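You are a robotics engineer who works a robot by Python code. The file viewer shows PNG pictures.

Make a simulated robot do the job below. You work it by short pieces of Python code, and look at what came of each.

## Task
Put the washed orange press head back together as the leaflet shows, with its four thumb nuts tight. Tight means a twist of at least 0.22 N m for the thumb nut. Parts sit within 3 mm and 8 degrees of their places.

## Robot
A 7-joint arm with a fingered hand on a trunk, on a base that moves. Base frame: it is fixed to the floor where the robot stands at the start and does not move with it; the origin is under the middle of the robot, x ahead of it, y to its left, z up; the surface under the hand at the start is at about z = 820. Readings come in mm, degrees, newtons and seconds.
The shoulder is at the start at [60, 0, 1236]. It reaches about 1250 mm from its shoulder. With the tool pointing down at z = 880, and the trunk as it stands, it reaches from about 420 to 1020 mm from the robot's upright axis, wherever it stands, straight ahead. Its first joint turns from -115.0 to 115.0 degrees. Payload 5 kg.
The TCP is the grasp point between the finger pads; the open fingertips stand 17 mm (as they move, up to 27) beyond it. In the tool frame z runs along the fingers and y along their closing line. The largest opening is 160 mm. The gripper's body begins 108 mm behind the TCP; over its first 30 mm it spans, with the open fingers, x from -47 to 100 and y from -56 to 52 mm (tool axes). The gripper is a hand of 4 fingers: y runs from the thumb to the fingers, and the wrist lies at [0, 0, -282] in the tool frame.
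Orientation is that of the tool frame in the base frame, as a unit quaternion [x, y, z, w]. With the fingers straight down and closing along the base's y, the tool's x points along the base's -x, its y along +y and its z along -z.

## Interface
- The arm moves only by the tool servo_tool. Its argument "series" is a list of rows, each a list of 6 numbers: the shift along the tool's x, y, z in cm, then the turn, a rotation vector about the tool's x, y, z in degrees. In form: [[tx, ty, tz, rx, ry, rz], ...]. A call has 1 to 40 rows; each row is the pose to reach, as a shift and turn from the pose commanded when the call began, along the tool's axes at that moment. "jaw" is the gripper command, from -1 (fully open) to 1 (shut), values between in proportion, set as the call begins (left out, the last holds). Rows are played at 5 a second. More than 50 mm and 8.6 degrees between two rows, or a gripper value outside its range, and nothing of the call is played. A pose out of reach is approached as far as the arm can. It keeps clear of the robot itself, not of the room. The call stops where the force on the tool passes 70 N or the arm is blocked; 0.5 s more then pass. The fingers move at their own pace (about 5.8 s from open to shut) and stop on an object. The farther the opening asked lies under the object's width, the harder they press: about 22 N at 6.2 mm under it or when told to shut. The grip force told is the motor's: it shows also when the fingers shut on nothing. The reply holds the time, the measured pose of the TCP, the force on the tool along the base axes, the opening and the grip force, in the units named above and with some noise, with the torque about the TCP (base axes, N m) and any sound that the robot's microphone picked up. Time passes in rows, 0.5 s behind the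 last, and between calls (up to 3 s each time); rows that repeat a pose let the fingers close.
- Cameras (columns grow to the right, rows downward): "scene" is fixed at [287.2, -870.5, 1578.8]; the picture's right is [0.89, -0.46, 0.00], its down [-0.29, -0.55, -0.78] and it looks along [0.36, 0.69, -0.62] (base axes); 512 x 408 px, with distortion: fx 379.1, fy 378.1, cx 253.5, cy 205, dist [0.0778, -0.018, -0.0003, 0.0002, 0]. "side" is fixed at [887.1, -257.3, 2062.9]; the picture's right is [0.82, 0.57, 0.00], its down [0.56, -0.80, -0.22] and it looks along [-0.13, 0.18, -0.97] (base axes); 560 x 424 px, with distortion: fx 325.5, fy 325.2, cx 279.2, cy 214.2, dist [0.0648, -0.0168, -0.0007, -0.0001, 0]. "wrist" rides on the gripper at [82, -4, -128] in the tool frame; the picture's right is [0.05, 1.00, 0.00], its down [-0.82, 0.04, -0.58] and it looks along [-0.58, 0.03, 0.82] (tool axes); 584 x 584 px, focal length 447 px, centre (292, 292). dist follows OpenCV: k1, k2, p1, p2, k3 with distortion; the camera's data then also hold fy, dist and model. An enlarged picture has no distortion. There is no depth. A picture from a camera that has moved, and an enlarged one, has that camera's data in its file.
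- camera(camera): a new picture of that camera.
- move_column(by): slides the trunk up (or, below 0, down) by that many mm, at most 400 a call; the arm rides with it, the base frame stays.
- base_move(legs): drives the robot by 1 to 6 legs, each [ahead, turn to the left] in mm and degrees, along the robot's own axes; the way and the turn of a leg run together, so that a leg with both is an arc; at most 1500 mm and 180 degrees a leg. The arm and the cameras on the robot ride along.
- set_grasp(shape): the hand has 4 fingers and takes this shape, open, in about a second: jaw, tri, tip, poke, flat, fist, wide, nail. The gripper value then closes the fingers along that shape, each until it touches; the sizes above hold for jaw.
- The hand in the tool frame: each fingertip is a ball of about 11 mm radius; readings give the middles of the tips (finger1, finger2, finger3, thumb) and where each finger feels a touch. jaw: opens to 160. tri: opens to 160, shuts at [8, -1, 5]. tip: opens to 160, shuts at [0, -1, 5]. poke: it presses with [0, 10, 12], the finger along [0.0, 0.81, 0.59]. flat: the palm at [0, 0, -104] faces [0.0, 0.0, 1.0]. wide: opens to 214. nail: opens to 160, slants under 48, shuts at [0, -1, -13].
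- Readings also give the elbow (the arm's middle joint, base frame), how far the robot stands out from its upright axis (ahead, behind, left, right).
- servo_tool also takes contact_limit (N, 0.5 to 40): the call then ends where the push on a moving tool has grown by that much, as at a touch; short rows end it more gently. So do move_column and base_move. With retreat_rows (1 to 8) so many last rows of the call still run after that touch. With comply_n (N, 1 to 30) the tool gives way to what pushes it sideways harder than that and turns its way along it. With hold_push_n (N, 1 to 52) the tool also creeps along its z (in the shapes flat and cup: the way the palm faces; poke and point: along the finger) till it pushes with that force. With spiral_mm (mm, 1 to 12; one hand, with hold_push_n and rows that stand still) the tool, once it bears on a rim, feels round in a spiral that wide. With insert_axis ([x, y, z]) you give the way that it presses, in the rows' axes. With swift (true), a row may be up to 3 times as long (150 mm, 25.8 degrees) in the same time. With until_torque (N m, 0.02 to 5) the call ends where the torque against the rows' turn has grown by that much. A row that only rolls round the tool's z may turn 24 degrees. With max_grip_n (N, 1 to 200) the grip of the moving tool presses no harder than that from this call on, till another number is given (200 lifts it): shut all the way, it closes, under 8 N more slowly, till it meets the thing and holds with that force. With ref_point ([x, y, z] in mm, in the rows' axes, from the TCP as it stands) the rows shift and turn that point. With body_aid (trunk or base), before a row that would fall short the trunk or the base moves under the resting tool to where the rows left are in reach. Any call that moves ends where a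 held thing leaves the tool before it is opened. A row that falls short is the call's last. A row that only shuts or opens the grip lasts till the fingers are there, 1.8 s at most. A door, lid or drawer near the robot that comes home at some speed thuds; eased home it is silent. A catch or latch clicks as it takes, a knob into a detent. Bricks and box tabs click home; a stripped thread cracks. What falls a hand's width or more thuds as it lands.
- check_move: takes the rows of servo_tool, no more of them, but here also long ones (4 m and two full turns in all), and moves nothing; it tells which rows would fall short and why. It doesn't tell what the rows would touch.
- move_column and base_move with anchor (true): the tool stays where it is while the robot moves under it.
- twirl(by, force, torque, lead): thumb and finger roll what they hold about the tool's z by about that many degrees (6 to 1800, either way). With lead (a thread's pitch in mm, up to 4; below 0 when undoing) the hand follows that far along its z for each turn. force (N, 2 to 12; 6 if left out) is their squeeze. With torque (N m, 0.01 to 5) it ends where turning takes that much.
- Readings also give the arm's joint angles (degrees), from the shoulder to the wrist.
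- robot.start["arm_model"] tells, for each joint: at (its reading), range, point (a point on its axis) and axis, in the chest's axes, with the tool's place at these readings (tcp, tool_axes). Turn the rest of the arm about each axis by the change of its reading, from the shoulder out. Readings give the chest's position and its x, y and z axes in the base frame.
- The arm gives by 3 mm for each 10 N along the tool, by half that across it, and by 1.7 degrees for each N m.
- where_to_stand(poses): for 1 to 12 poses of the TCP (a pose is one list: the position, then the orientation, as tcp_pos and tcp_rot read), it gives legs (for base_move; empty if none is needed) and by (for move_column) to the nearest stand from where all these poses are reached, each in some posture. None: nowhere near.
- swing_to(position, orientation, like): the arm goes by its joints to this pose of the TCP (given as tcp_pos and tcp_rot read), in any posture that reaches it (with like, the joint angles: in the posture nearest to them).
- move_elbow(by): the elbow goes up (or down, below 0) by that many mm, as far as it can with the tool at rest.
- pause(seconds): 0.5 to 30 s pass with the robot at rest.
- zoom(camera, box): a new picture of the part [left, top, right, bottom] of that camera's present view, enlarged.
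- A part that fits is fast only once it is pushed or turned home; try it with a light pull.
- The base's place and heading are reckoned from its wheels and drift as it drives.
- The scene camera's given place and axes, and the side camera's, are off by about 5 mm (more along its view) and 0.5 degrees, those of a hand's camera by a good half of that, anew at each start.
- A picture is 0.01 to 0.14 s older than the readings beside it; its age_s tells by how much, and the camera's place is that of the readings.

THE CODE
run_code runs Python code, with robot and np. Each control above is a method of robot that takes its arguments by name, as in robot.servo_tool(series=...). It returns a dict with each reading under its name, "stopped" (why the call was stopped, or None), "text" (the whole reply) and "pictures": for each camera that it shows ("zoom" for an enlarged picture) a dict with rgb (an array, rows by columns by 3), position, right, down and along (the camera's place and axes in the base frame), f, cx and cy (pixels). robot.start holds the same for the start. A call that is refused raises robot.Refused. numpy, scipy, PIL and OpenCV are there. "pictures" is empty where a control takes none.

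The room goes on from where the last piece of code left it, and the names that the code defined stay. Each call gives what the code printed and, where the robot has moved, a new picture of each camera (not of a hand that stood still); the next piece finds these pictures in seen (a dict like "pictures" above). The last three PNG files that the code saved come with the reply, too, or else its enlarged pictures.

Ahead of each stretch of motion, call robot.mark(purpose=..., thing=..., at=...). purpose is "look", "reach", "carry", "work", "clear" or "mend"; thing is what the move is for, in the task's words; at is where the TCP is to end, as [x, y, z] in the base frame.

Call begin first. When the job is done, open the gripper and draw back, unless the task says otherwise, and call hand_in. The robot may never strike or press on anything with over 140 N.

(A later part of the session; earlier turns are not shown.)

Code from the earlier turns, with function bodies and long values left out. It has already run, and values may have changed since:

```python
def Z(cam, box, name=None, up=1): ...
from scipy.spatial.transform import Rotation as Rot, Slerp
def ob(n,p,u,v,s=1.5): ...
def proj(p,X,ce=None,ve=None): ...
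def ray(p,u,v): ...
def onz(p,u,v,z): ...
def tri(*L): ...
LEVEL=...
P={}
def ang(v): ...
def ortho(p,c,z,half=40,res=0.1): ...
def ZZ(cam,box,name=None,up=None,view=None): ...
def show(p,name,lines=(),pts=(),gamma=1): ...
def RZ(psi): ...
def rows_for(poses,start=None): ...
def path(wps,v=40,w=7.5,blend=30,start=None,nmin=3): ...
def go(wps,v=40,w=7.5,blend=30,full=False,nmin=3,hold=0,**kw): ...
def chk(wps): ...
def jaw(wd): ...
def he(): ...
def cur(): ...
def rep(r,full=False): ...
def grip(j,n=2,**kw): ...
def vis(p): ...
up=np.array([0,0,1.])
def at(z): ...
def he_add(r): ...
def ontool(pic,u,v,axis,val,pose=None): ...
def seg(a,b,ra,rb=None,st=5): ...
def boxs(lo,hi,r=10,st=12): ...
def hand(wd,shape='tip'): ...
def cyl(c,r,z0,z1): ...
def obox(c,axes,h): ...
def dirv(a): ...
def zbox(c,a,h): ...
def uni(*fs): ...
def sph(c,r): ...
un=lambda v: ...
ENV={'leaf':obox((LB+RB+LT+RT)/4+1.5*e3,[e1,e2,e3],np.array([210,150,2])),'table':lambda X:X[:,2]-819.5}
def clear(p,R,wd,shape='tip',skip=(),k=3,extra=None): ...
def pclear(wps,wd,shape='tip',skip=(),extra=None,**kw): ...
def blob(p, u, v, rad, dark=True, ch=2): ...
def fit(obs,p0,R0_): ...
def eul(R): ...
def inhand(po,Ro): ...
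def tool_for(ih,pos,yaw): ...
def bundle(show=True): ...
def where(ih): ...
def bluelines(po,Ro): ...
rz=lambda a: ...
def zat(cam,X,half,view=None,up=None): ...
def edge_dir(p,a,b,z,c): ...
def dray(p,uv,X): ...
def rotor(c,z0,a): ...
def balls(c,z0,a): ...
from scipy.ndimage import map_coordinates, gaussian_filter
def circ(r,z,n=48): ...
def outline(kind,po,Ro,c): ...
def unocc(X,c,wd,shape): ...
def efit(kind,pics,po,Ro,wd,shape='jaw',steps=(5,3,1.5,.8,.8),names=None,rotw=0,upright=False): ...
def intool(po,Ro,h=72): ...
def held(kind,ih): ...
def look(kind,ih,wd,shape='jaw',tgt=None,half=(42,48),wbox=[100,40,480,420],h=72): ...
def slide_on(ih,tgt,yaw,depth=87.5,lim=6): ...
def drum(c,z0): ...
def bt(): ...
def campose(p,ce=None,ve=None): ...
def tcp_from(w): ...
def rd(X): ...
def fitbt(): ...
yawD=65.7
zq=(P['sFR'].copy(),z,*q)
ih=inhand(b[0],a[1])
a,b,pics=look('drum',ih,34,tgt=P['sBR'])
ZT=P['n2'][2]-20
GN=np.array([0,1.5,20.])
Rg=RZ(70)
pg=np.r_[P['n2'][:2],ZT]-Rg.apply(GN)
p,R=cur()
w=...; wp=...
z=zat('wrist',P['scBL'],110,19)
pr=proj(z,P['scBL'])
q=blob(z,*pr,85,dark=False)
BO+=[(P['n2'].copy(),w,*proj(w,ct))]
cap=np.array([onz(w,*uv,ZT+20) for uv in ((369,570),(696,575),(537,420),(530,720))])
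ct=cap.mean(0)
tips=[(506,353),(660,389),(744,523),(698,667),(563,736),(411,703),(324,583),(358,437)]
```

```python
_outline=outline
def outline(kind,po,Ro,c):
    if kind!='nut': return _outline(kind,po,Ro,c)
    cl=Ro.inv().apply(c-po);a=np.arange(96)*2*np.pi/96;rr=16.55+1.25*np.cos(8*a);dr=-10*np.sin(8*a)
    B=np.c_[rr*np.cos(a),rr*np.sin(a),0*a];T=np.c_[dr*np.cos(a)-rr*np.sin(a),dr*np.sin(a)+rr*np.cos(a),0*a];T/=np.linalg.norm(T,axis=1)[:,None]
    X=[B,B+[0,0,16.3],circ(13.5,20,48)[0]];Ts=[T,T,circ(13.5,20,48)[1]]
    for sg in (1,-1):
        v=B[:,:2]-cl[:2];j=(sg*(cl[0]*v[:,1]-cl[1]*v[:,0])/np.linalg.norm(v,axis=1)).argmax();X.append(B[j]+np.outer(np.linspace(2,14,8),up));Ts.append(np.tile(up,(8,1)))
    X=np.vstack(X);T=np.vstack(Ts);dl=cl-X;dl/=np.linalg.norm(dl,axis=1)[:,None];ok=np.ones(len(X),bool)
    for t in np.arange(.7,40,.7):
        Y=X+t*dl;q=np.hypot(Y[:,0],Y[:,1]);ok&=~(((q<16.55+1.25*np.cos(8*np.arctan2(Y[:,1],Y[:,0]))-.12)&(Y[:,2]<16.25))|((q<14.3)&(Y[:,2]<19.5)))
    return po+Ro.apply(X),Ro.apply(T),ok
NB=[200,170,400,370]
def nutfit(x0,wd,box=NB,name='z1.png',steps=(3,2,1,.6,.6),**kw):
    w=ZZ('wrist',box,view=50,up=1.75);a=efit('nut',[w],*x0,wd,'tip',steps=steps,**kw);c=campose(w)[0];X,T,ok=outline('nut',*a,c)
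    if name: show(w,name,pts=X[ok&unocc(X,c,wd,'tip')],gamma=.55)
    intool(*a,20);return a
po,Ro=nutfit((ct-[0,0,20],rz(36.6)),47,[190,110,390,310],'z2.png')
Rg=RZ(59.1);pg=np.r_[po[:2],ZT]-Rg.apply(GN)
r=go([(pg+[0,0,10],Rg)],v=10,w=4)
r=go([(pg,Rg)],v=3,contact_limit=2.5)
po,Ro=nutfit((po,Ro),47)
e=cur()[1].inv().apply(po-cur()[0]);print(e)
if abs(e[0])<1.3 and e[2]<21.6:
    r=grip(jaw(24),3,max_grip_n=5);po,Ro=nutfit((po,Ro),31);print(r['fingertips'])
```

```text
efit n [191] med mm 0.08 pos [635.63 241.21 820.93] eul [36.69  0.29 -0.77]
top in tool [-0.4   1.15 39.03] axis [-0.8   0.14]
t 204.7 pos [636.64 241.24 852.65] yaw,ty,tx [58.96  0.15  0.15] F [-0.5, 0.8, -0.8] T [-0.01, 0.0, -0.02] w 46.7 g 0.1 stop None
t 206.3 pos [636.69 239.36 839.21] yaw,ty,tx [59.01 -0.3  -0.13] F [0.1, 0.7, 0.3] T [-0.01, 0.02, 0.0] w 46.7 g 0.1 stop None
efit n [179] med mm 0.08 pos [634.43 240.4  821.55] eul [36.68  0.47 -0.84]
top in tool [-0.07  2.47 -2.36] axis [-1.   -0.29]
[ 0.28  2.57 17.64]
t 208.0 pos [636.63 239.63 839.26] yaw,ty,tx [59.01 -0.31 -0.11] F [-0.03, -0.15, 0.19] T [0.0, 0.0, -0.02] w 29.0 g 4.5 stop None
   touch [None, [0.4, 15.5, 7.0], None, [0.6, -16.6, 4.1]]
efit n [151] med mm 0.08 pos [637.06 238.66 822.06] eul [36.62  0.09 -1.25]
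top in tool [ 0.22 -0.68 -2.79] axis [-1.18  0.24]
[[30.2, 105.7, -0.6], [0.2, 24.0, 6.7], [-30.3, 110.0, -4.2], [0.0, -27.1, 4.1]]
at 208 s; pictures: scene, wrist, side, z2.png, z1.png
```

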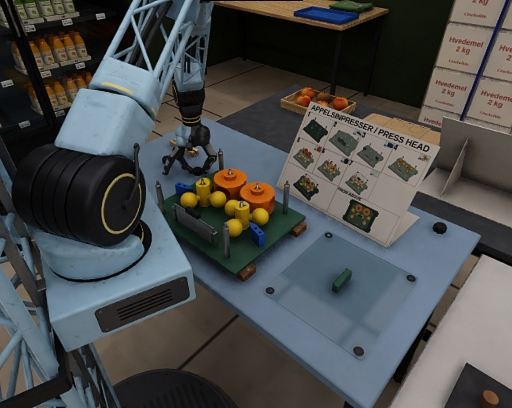

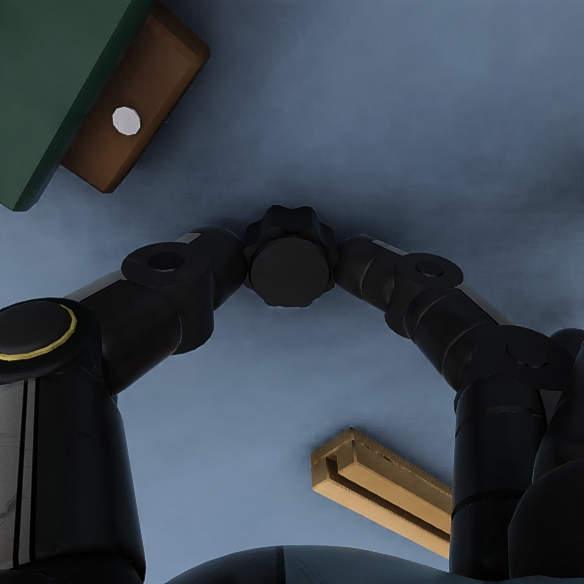

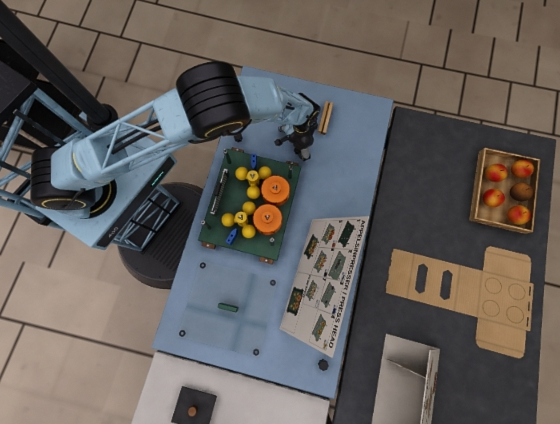

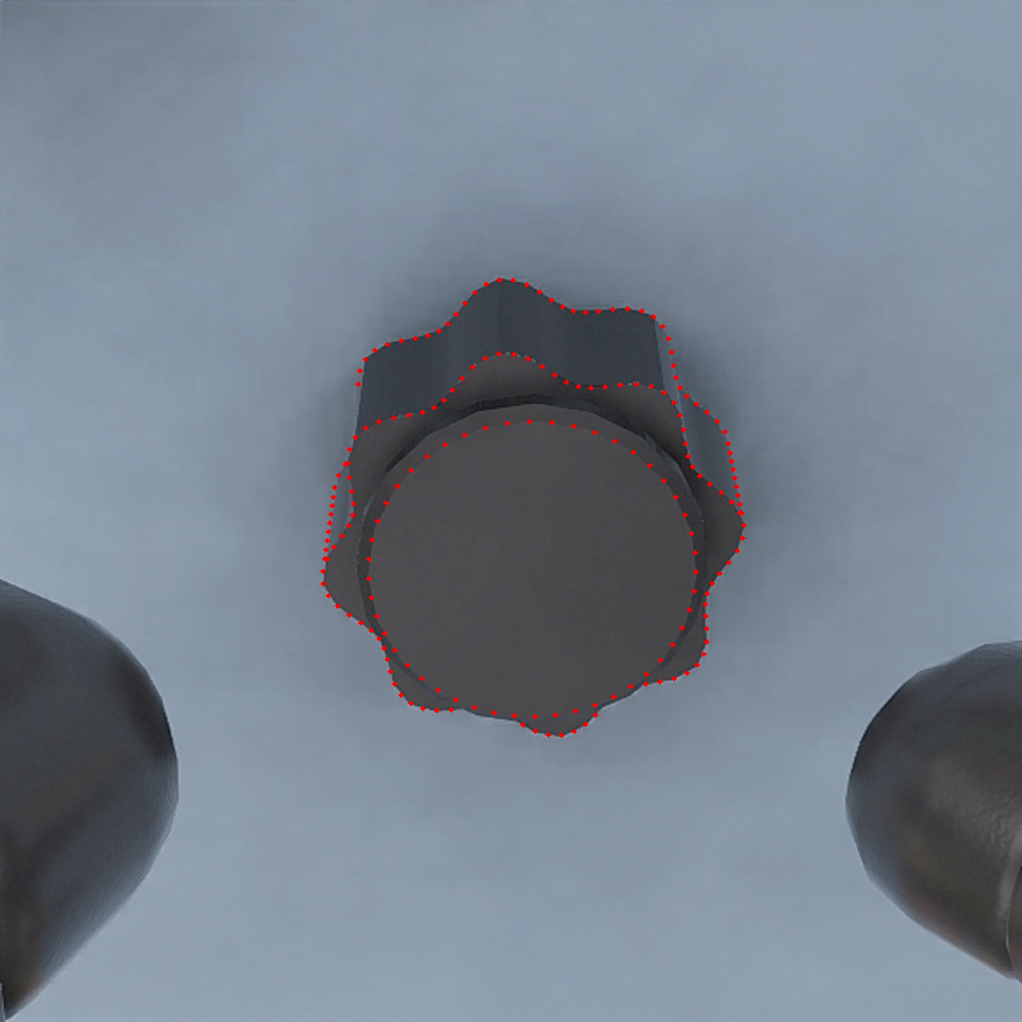

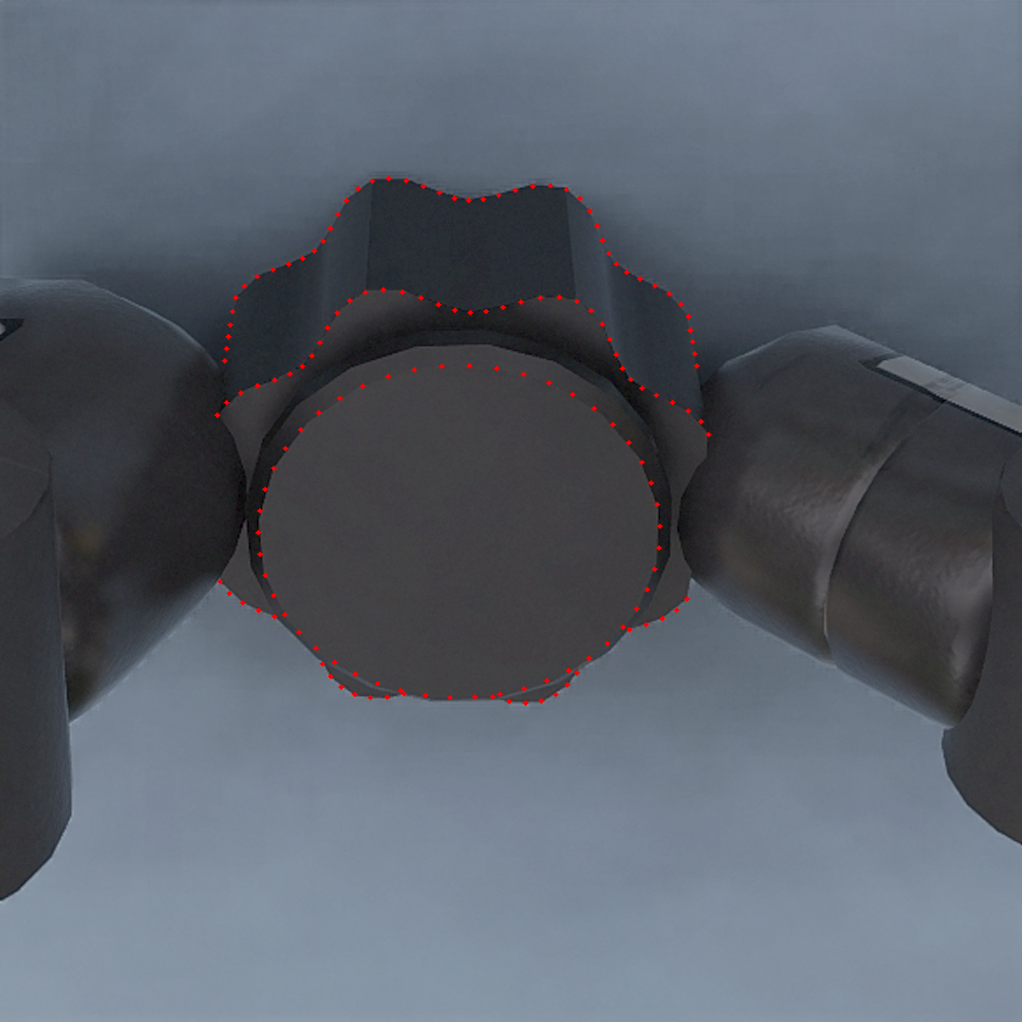

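```python
_hand=hand
def hand(wd,shape='tip'):
    H=_hand(wd,shape)
    if shape=='tip': H=np.vstack([H]+[np.vstack([seg([x,76,-58],[x,94,-22],14,13),seg([x,94,-22],[x,104,1],13,12)]) for x in (30,-30)])
    return H
def debias(ih):
    Q=Rot.from_rotvec(np.radians([0,-1.0,0]));c=ih[0]+ih[1].apply([0,0,10]);Rn=Q*ih[1];return c-Rn.apply([0,0,10]),Rn
def nut_tool(ih,pos,psi):
    a=ih[1].apply(up);R=RZ(psi);v=R.apply(a);R=Rot.from_rotvec(np.cross(v,up))*R
    return np.array(pos,float)-R.apply(ih[0]),R
ih=debias(inhand(po,Ro));print(np.degrees(ih[1].apply(up)));del ENV['n2']
print([(psi,*clear(np.r_[P['sBL'][:2],950],RZ(psi),36,k=1,skip=('sBL','drumL'))[0][:2]) for psi in range(-160,100,15)])
psi=-75;pl,RL=nut_tool(ih,P['sBL']+[0,0,12],psi);p,R=cur()
wp=[(p+[0,0,120],R),(np.r_[p[:2]+[5,-30],1015],RZ(35)),(np.r_[pl[:2]+[0,8],1015],RL),(pl,RL)]
c=robot.check_move(series=rows_for([(np.array(a,float),b) for a,b in wp]))['text'];print(c)
if pclear(wp,31,extra=held('nut',ih),v=30,blend=20,skip=('table',))>7 and c.startswith('every'):
    robot.mark(purpose='carry',thing='thumb nut',at=rd(pl-[0,0,16]))
    r=go(wp,v=30,blend=20,hold=1);print(r['fingertips'])
    a=nutfit(where(ih),31,[150,100,450,400])
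    s=zat('scene',a[0],40);d=zat('side',a[0],46)
    for q,nm in ((s,'z2.png'),(d,'z3.png')):
        c=campose(q)[0];X,T,ok=outline('nut',*a,c);show(q,nm,pts=X[ok&unocc(X,c,31,'tip')][::2],gamma=.6)
    print(a[0]-P['sBL'])
```

```text
[ -0.18   0.24 -57.29]
[(-160, 7.1, 'drumR'), (-145, -8.7, 'sBR'), (-130, 5.3, 'drumR'), (-115, 18.3, 'drumR'), (-100, 30.2, 'drumR'), (-85, 34.8, 'rotL'), (-70, 36.1, 'rotL'), (-55, 28.0, 'postBL'), (-40, 6.5, 'postBL'), (-25, -10.1, 'postBL'), (-10, 2.5, 'postBL'), (5, -5.1, 'postBL'), (20, -5.8, 'postBL'), (35, 14.7, 'postBL'), (50, 25.5, 'rotL'), (65, 6.8, 'rotL'), (80, -1.7, 'sFL'), (95, 7.2, 'rotL')]
every row is in reach
fingertips at the last pose, as now bent (base frame): [[769.0, 80.0, 979.0], [698.0, 30.0, 972.0], [790.0, 24.0, 982.0], [649.0, 17.0, 974.0]]
clear [('sBL', (14.4, [-8.0, 3.0, 9.0], [674.0, 29.0, 977.0])), ('n1', (16.2, [-30.0, 120.0, -11.0], [637.0, 240.0, 845.0])), ('postBL', (24.1, [0.0, 26.0, 6.0], [663.0, 95.0, 1015.0]))]
t 213.8 pos [675.77  27.45 976.63] yaw,ty,tx [-74.47  -0.28  -0.44] F [0.5, -0.3, 0.4] T [-0.03, -0.01, 0.0] w 29.0 g 5.0 stop None
   touch [None, [0.4, 16.4, 6.7], None, [0.3, -17.9, 4.2]]
[[30.6, 99.8, 2.6], [0.2, 24.0, 6.7], [-30.0, 100.8, 1.8], [0.0, -27.1, 4.1]]
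efit n [153] med mm 0.08 pos [674.93  27.68 959.43] eul [-96.87   0.32   0.57]
top in tool [ 0.21 -0.69 -2.8 ] axis [-1.14  0.31]
[ 1.58 -1.99 11.45]
at 214 s; pictures: scene, wrist, side, z1.png, z2.png, z3.png
```

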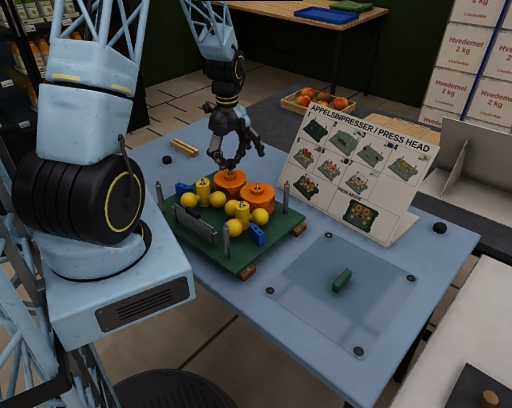

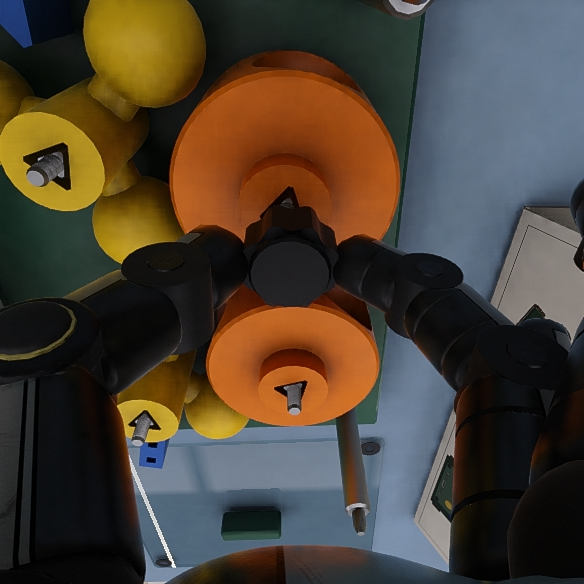

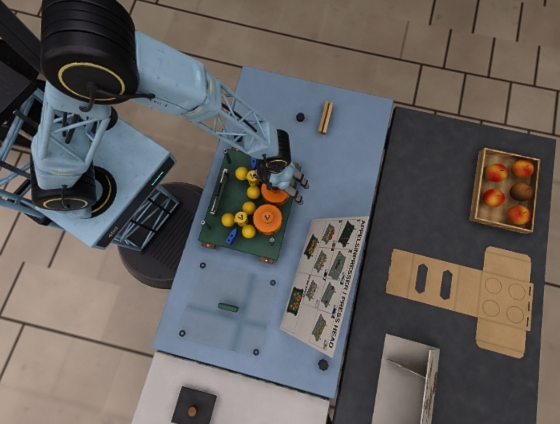

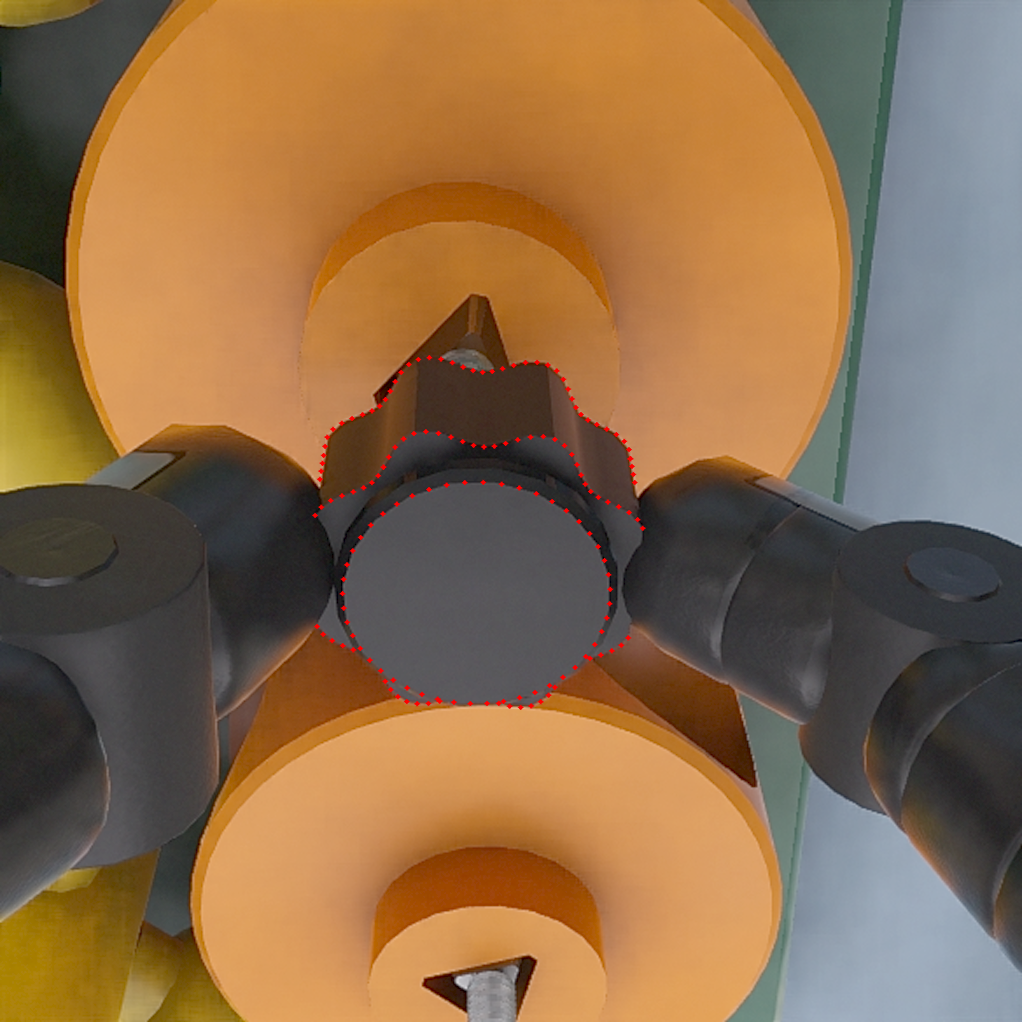

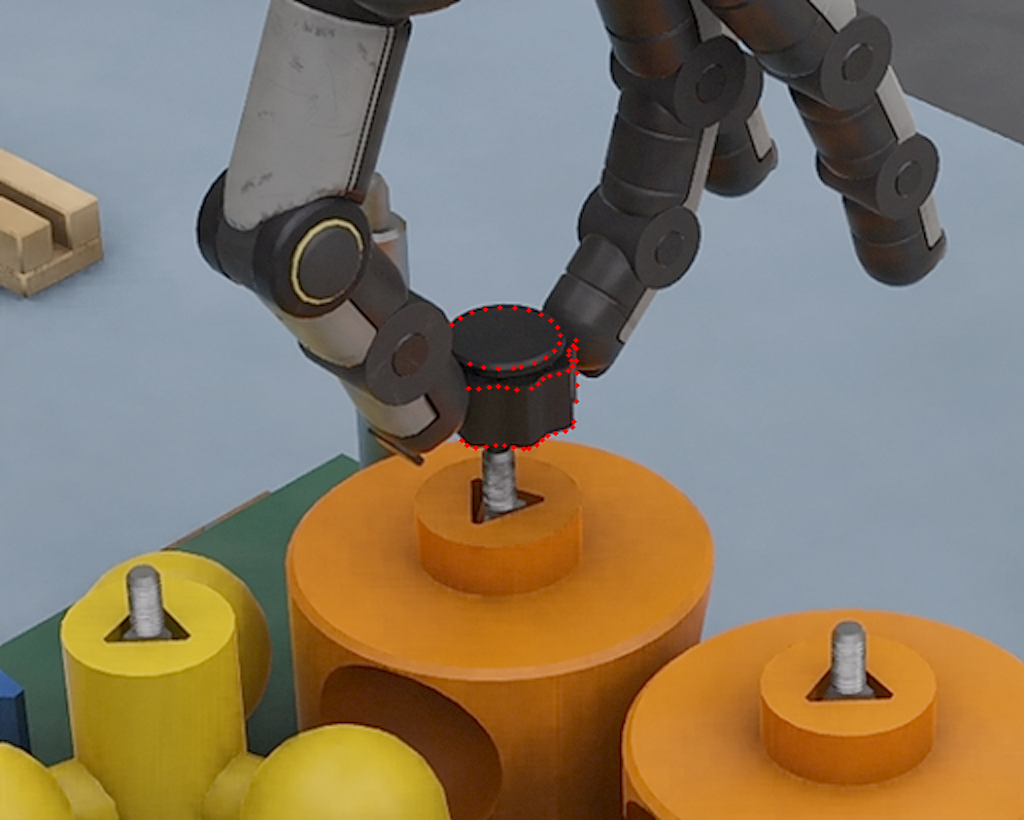

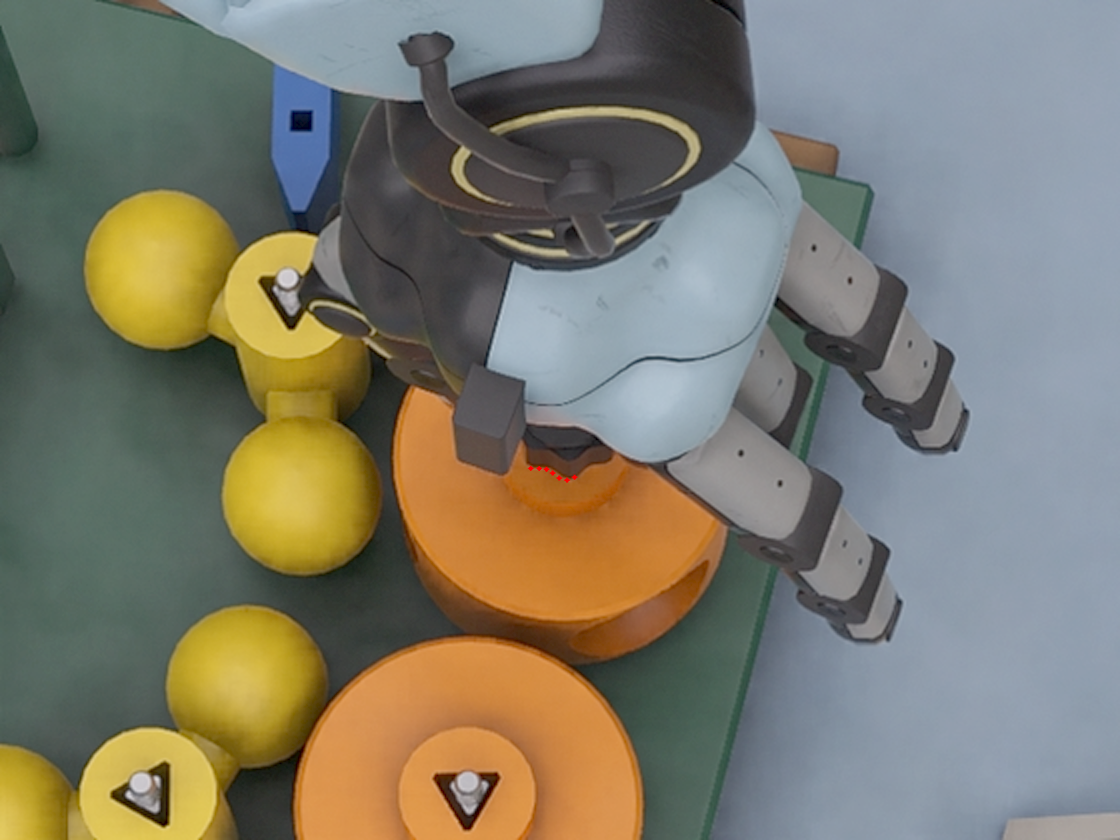

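```python
PART={'sBL':('drum',95.3),'sBR':('drum',65.7),'sFL':('rotor',66),'sFR':('rotor',95.3)}
def view_off(n,s,d):
    kind,yaw=PART[n];x0=(P[n]-[0,0,87.3],rz(yaw))
    f_=efit(kind,[s,d],*x0,31,'tip',steps=(1.5,.8,.8),rotw=300)
    w=ZZ('wrist',[100,0,480,380],view=50,up=1.75);w_=efit(kind,[w],*f_,31,'tip',steps=(1.8,1,.6,.6),rotw=300)
    return f_[0]+f_[1].apply([0,0,72])-w_[0]-w_[1].apply([0,0,72])
off=view_off('sBL',s,d);p,R=cur();ih=debias(inhand(*a));a=where(ih)
b=efit('nut',[s,d],*a,31,'tip',steps=(1.5,.8,.6),rotw=300)
print('off',off,'wrist-rel',a[0]+off-P['sBL'],'fixed',b[0]-P['sBL'])
m=(a[0]+off+b[0])/2
if np.linalg.norm((a[0]+off-b[0])[:2])<1.2:
    ih=inhand(m,a[1])
    r=go([nut_tool(ih,P['sBL']+[0,0,3],psi)],v=4);e=where(ih)[0]-P['sBL'];print('e',e)
    s=zat('scene',a[0],40);d=zat('side',a[0],46);b=efit('nut',[s,d],*where(ih),31,'tip',steps=(1.5,.8,.6),rotw=300,names=['z1.png']);print(b[0]-P['sBL'])
```

```text
efit n [167, 89] med mm 0.15 pos [673.07  29.99 860.79] eul [95.3  -0.04 -0.  ]
efit n [142] med mm 0.07 pos [672.46  28.6  860.61] eul [95.3   0.03 -0.13]
efit n [109, 13] med mm 0.14 pos [675.29  28.3  959.62] eul [-96.86   0.04  -0.38]
off [0.54 1.23 0.17] wrist-rel [ 2.17 -0.92 11.62] fixed [ 1.95 -1.37 11.64]
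t 215.2 pos [673.06  29.54 968.56] yaw,ty,tx [-75.61  -0.15   0.22] F [-0.1, -0.3, -0.7] T [-0.01, -0.03, 0.02] w 29.0 g 5.3 stop None
   touch [None, [0.2, 16.0, 6.0], None, [0.1, -16.9, 3.5]]
e [-0.67  1.16  3.58]
efit n [116, 7] med mm 0.12 pos [672.78  29.93 951.02] eul [-98.01   0.19   0.28]
[-0.57  0.26  3.04]
at 215 s; pictures: scene, wrist, side, z1.png
```

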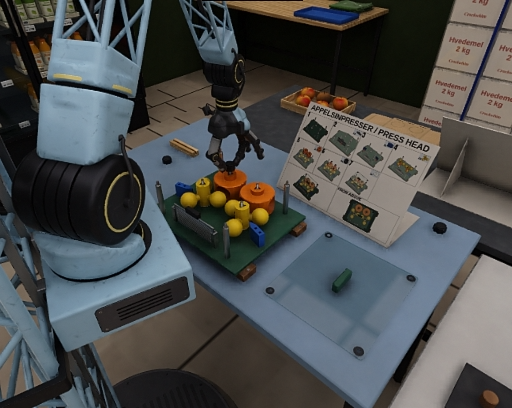

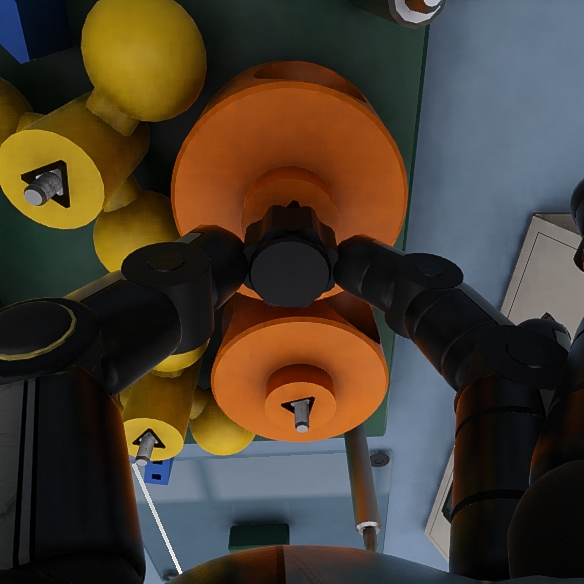

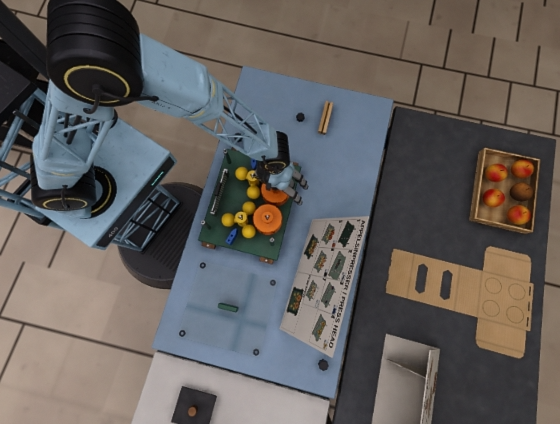

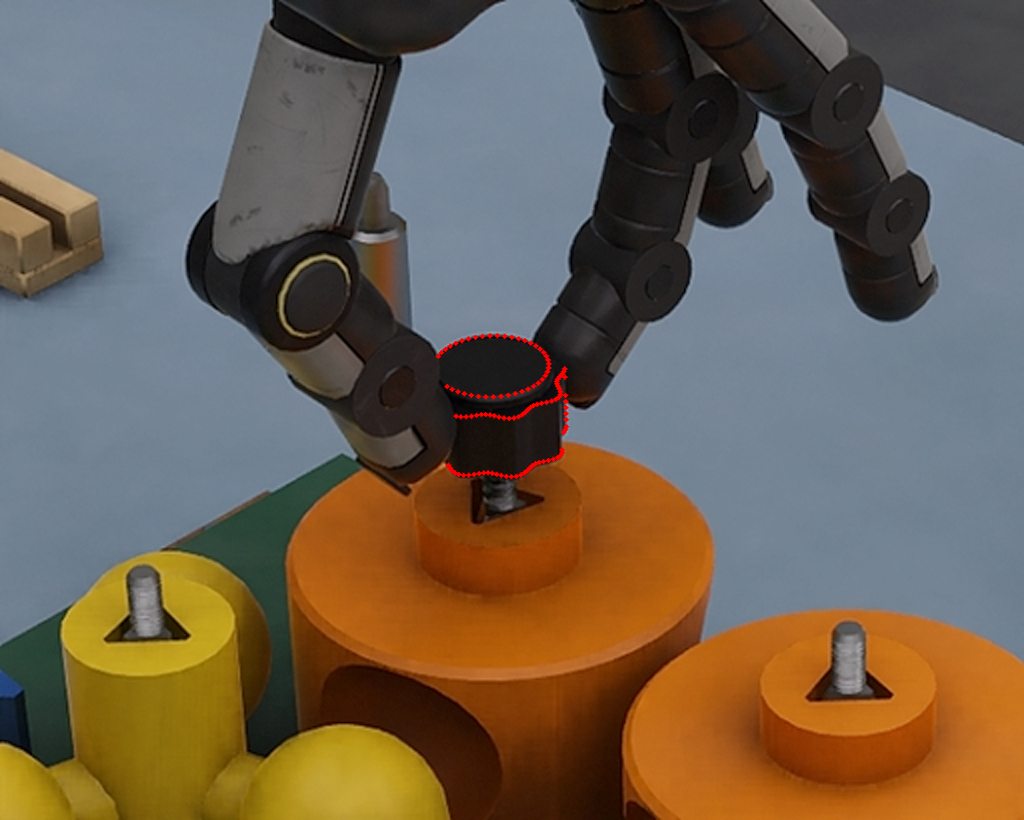

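```python
ih=inhand(b[0],where(ih)[1]);p,R=cur()
r=go([(p+[0.3,-0.2,-2],R),(p+[0.3,-0.2,-13],R)],v=1.2,blend=.5,contact_limit=2.0,full=True)
print(where(ih)[0]-P['sBL'])
a=nutfit(where(ih),31,[150,100,450,400],'z2.png')
s=zat('scene',a[0],40);d=zat('side',a[0],46);b=efit('nut',[s,d],*a,31,'tip',steps=(1.5,.8,.6),rotw=300,names=['z1.png']);print(b[0]-P['sBL'])
```

```text
t 218.4 pos [673.68  29.28 956.46] yaw,ty,tx [-75.55  -0.16   0.3 ] F [0.0, -1.7, -2.7] T [0.01, 0.01, -0.01] w 28.3 g 4.9 stop stopped in row 14: the force on the tool changed by as much as was asked; the commanded pose now lies on the row's line, as far along as the tool got
time: 218.4
tcp_pos: [674.7, 24.1, 956.7]
tcp_rot: [0.614, 0.789, 0.002, -0.001]
ft_force: [0.0, -1.7, -2.7]
wrist_torque: [0.01, 0.01, -0.01]
gripper_width: 28.3
grasp_force: 4.9
shape: tip
fingertips: [[30.6, 99.8, 2.6], [0.2, 24.0, 6.7], [-30.0, 100.8, 1.8], [0.0, -27.1, 4.1]]
touch: [-, [-0.1, 16.2, 5.5], -, [0.9, -16.7, 4.4]]
joint angles: [-45.1, 32.7, -3.2, 121.3, 4.1, 25.8, 24.8]
elbow: [488.5, -137.1, 1632.9]
joints allow a turn about the tool's z of: [200.0, -260.0]
trunk travel left (down, up): [-591.0, 399.0]
robot x, y, heading: [208.6, -344.2, 0.1]
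stands out: [584.0, 310.0, 475.0, 350.0]
chest position: [211.8, -348.0, 1236.1]
chest axes: [[1.0, 0.0059, -0.0001], [-0.0059, 1.0, -0.0002], [0.0001, 0.0002, 1.0]]
stopped in row 14: the force on the tool changed by as much as was asked; the commanded pose now lies on the row's line, as far along as the tool got
[ 0.05  0.02 -9.07]
efit n [154] med mm 0.07 pos [672.98  29.49 938.81] eul [-97.85   0.23   1.05]
top in tool [ 0.02 -0.63 -2.35] axis [-0.82  0.2 ]
efit n [114, 5] med mm 0.16 pos [673.08  29.41 939.31] eul [-97.85   0.23   1.01]
[-0.27 -0.26 -8.67]
at 218 s; pictures: scene, wrist, side, z2.png, z1.png
```

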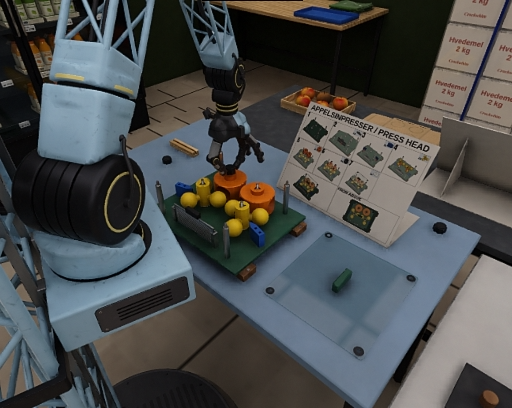

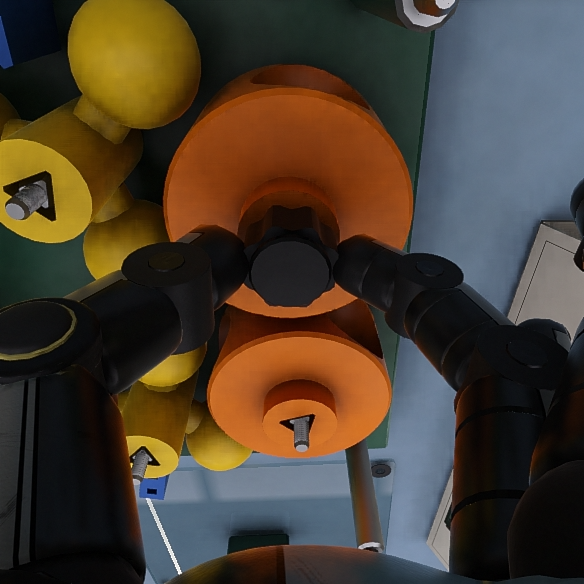

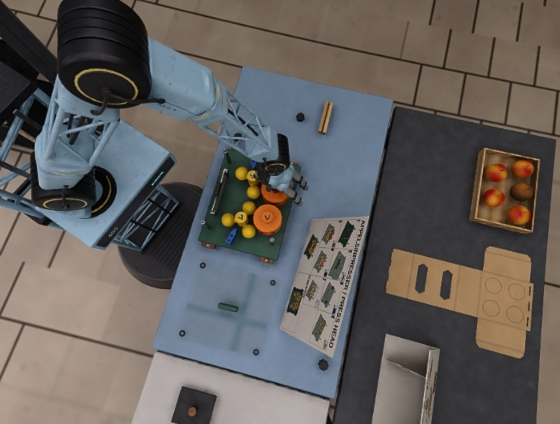

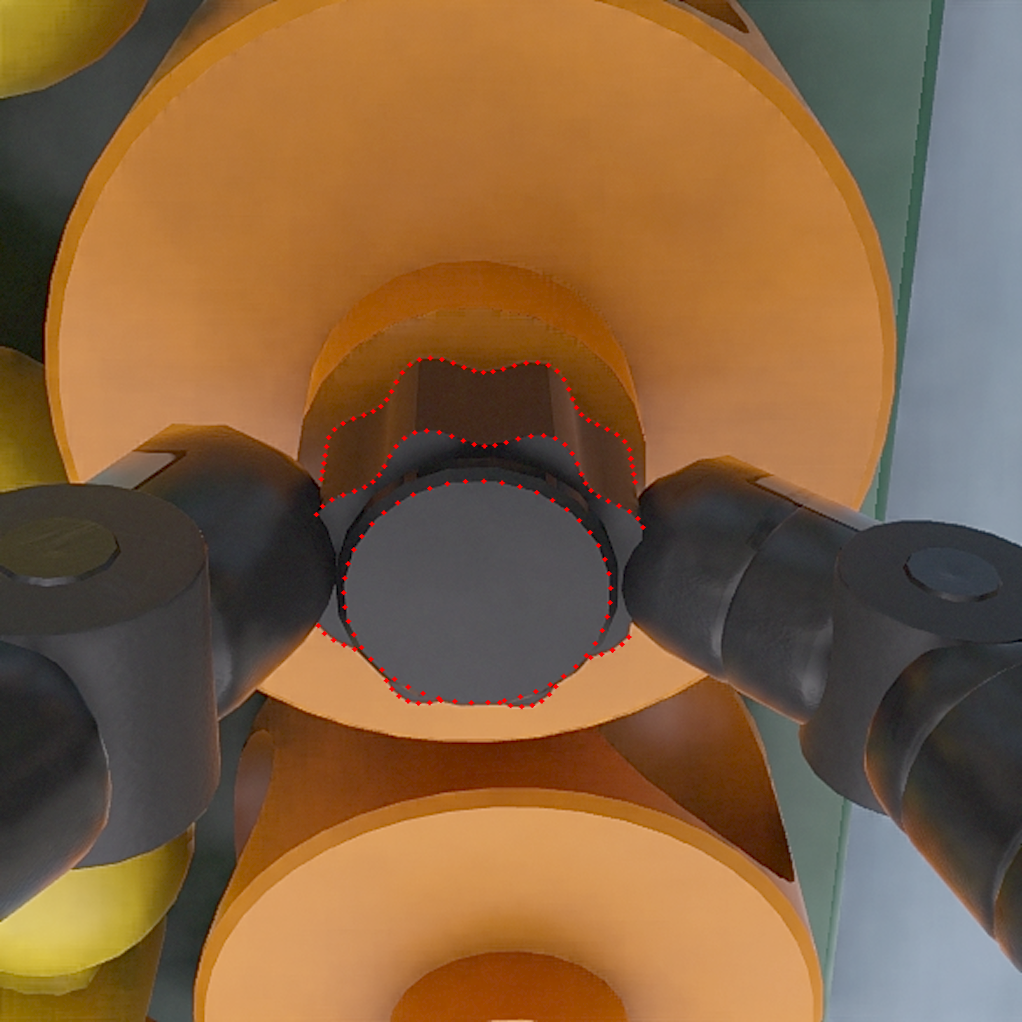

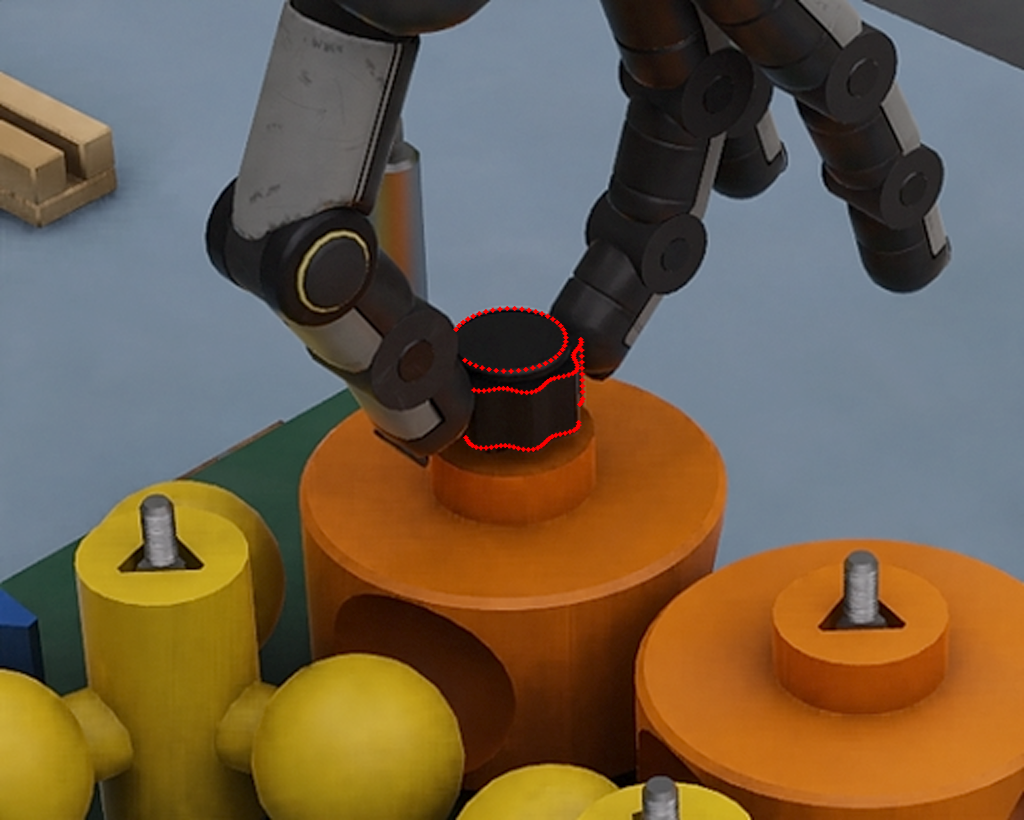

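```python
robot.mark(purpose='work',thing='thumb nut',at=rd([*P['sBL'][:2],950]))
def nutz(n,zg,name='z1.png',wd=38):
    # height of the nut's top on its stud, from the wrist and scene cameras
    s=zat('scene',[*P[n][:2],zg+10],40);best=None
    im=gaussian_filter(np.sqrt(s['rgb'].astype(float)),(.7,.7,0));gy,gx=np.gradient(im,axis=(0,1));g=np.sqrt((gx**2+gy**2).sum(2));c=campose(s)[0]
    for yaw in range(0,45,3):
        X,T,ok=outline('nut',np.r_[P[n][:2],zg],rz(yaw),c);X=X[ok&unocc(X,c,wd,'tip')]
        if len(X)<10: print('hidden');show(s,name,gamma=.6);return None
        for dz in np.arange(-7,7,.15):
            uv=proj(s,X+[0,0,dz])/s['up']-.5;v=np.sqrt(map_coordinates(g,[uv[:,1],uv[:,0]],order=1)).mean()
            if best is None or v>best[0]: best=(v,zg+dz,yaw,X+[0,0,dz])
    show(s,name,pts=best[3][::3],gamma=.6);print(n,'nut bottom',round(best[1],2),'gap to hub',round(best[1]-(P[n][2]-15.25),2),'yaw',best[2]);return best[1],best[2]
nutz('sBL',938)
r=rep(robot.twirl(by=360,force=6,torque=0.3,lead=1.25),True)
nutz('sBL',937);
```

```text
sBL nut bottom 938.8 gap to hub 6.07 yaw 36
t 273.4 pos [673.18  29.46 955.78] yaw,ty,tx [-81.92  -0.35   2.21] F [-0.23, -0.55, -0.93] T [0.01, 0.01, -0.03] w 39.4 g 0.3 stop None
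time: 273.4
tcp_pos: [673.8, 23.2, 954.9]
tcp_rot: [0.657, 0.754, 0.017, -0.01]
ft_force: [0.2, -0.4, 0.0]
mean force: [-0.23, -0.55, -0.93]
wrist_torque: [0.01, 0.01, -0.03]
gripper_width: 39.4
grasp_force: 0.3
shape: tip
fingertips: [[30.8, 122.3, -12.0], [-0.6, 30.1, 7.2], [-30.5, 120.3, -10.5], [0.1, -32.7, 3.8]]
joint angles: [-42.1, 32.3, -0.5, 122.5, 4.2, 23.6, 30.3]
elbow: [496.1, -144.9, 1637.3]
trunk travel left (down, up): [-592.0, 398.0]
robot x, y, heading: [208.6, -344.2, 0.1]
stands out: [604.0, 310.0, 470.0, 350.0]
chest position: [211.8, -348.0, 1236.1]
chest axes: [[1.0, 0.006, -0.0001], [-0.006, 1.0, -0.0002], [0.0001, 0.0002, 1.0]]
fingers rolled: 360.0
strokes: 10
sBL nut bottom 937.65 gap to hub 4.92 yaw 24
at 273 s; pictures: scene, wrist, side, z1.png
```

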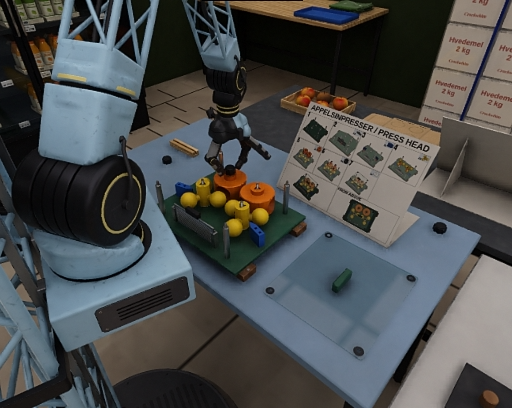

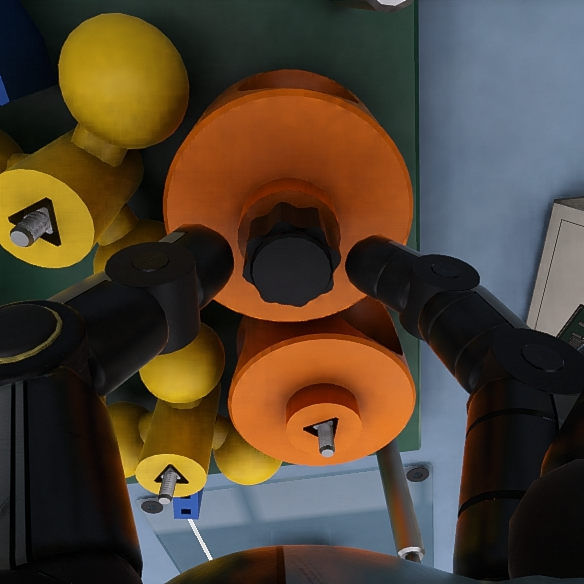

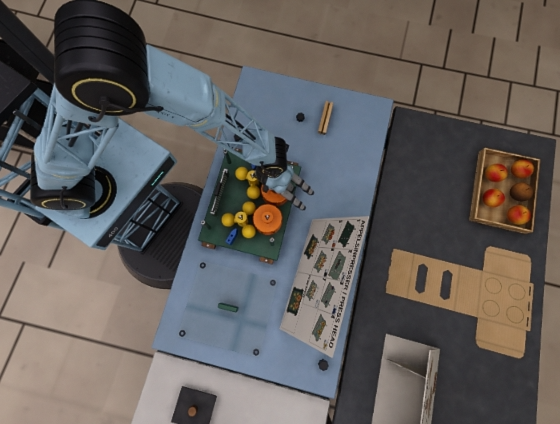

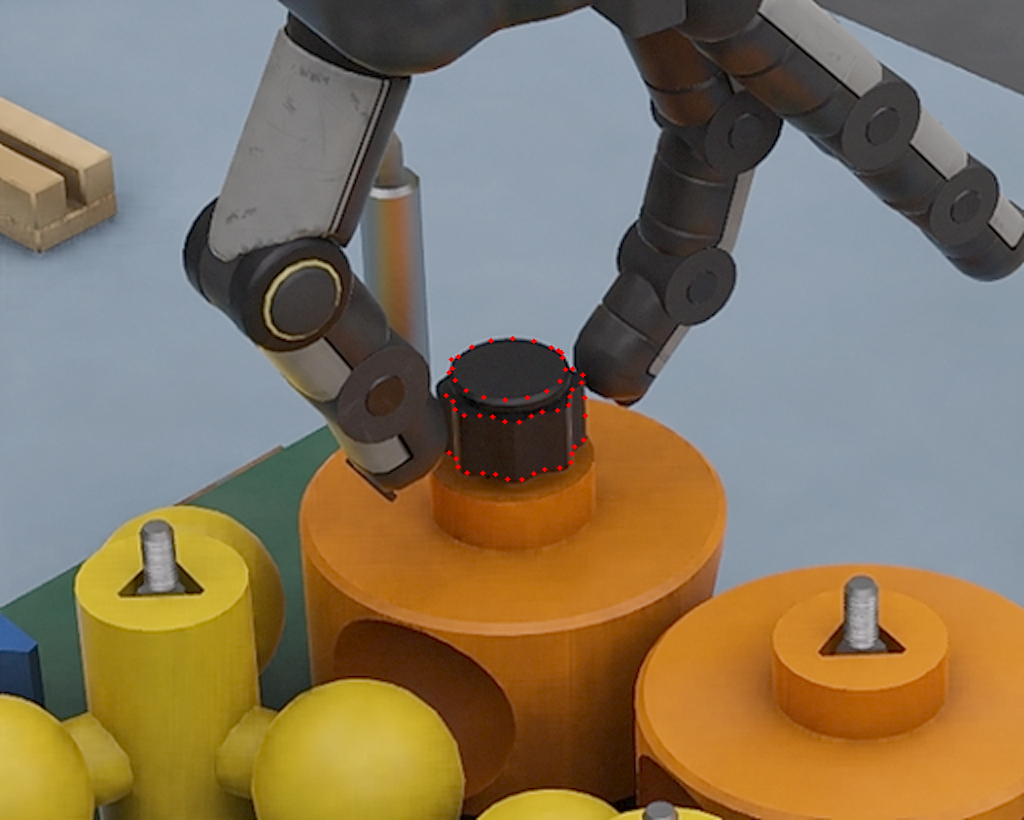

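```python
import time
t0=time.time()
r=rep(robot.twirl(by=720,force=6,torque=0.3,lead=1.25),True);print(time.time()-t0)
nutz('sBL',935);print(cur()[1].inv().apply(np.r_[P['sBL'][:2],950]-cur()[0]))
```

```text
t 319.1 pos [672.33  31.03 954.02] yaw,ty,tx [18.31 -0.02  2.78] F [-0.75, 0.1, 0.6] T [0.06, -0.01, 0.08] w 36.6 g 0.0 stop the twist at the wrist rose to the torque asked for
time: 319.1
tcp_pos: [670.7, 24.1, 954.2]
tcp_rot: [-0.158, 0.987, 0.024, 0.006]
ft_force: [-1.1, 0.4, 0.8]
mean force: [-0.75, 0.1, 0.6]
wrist_torque: [0.06, -0.01, 0.08]
gripper_width: 36.6
grasp_force: 0.0
shape: tip
fingertips: [[30.0, 95.0, 4.3], [0.1, 29.6, 7.1], [-30.0, 99.4, 2.7], [0.0, -31.9, 3.7]]
touch: [-, -, [-34.0, 83.0, -17.4], -]
joint angles: [-20.3, 35.0, 25.2, 122.6, -28.8, 25.8, -40.5]
elbow: [564.0, -216.3, 1623.2]
trunk travel left (down, up): [-591.0, 399.0]
robot x, y, heading: [208.6, -344.2, 0.1]
stands out: [524.0, 310.0, 490.0, 350.0]
chest position: [211.7, -348.0, 1236.1]
chest axes: [[1.0, 0.006, 0.0], [-0.006, 1.0, -0.0002], [0.0, 0.0002, 1.0]]
fingers rolled: 272.0
strokes: 7
stopped: the twist at the wrist rose to the torque asked for
58.60393476486206
sBL nut bottom 936.7 gap to hub 3.97 yaw 33
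[-0.48 -1.8   3.95]
at 319 s; pictures: scene, wrist, side, z1.png
```

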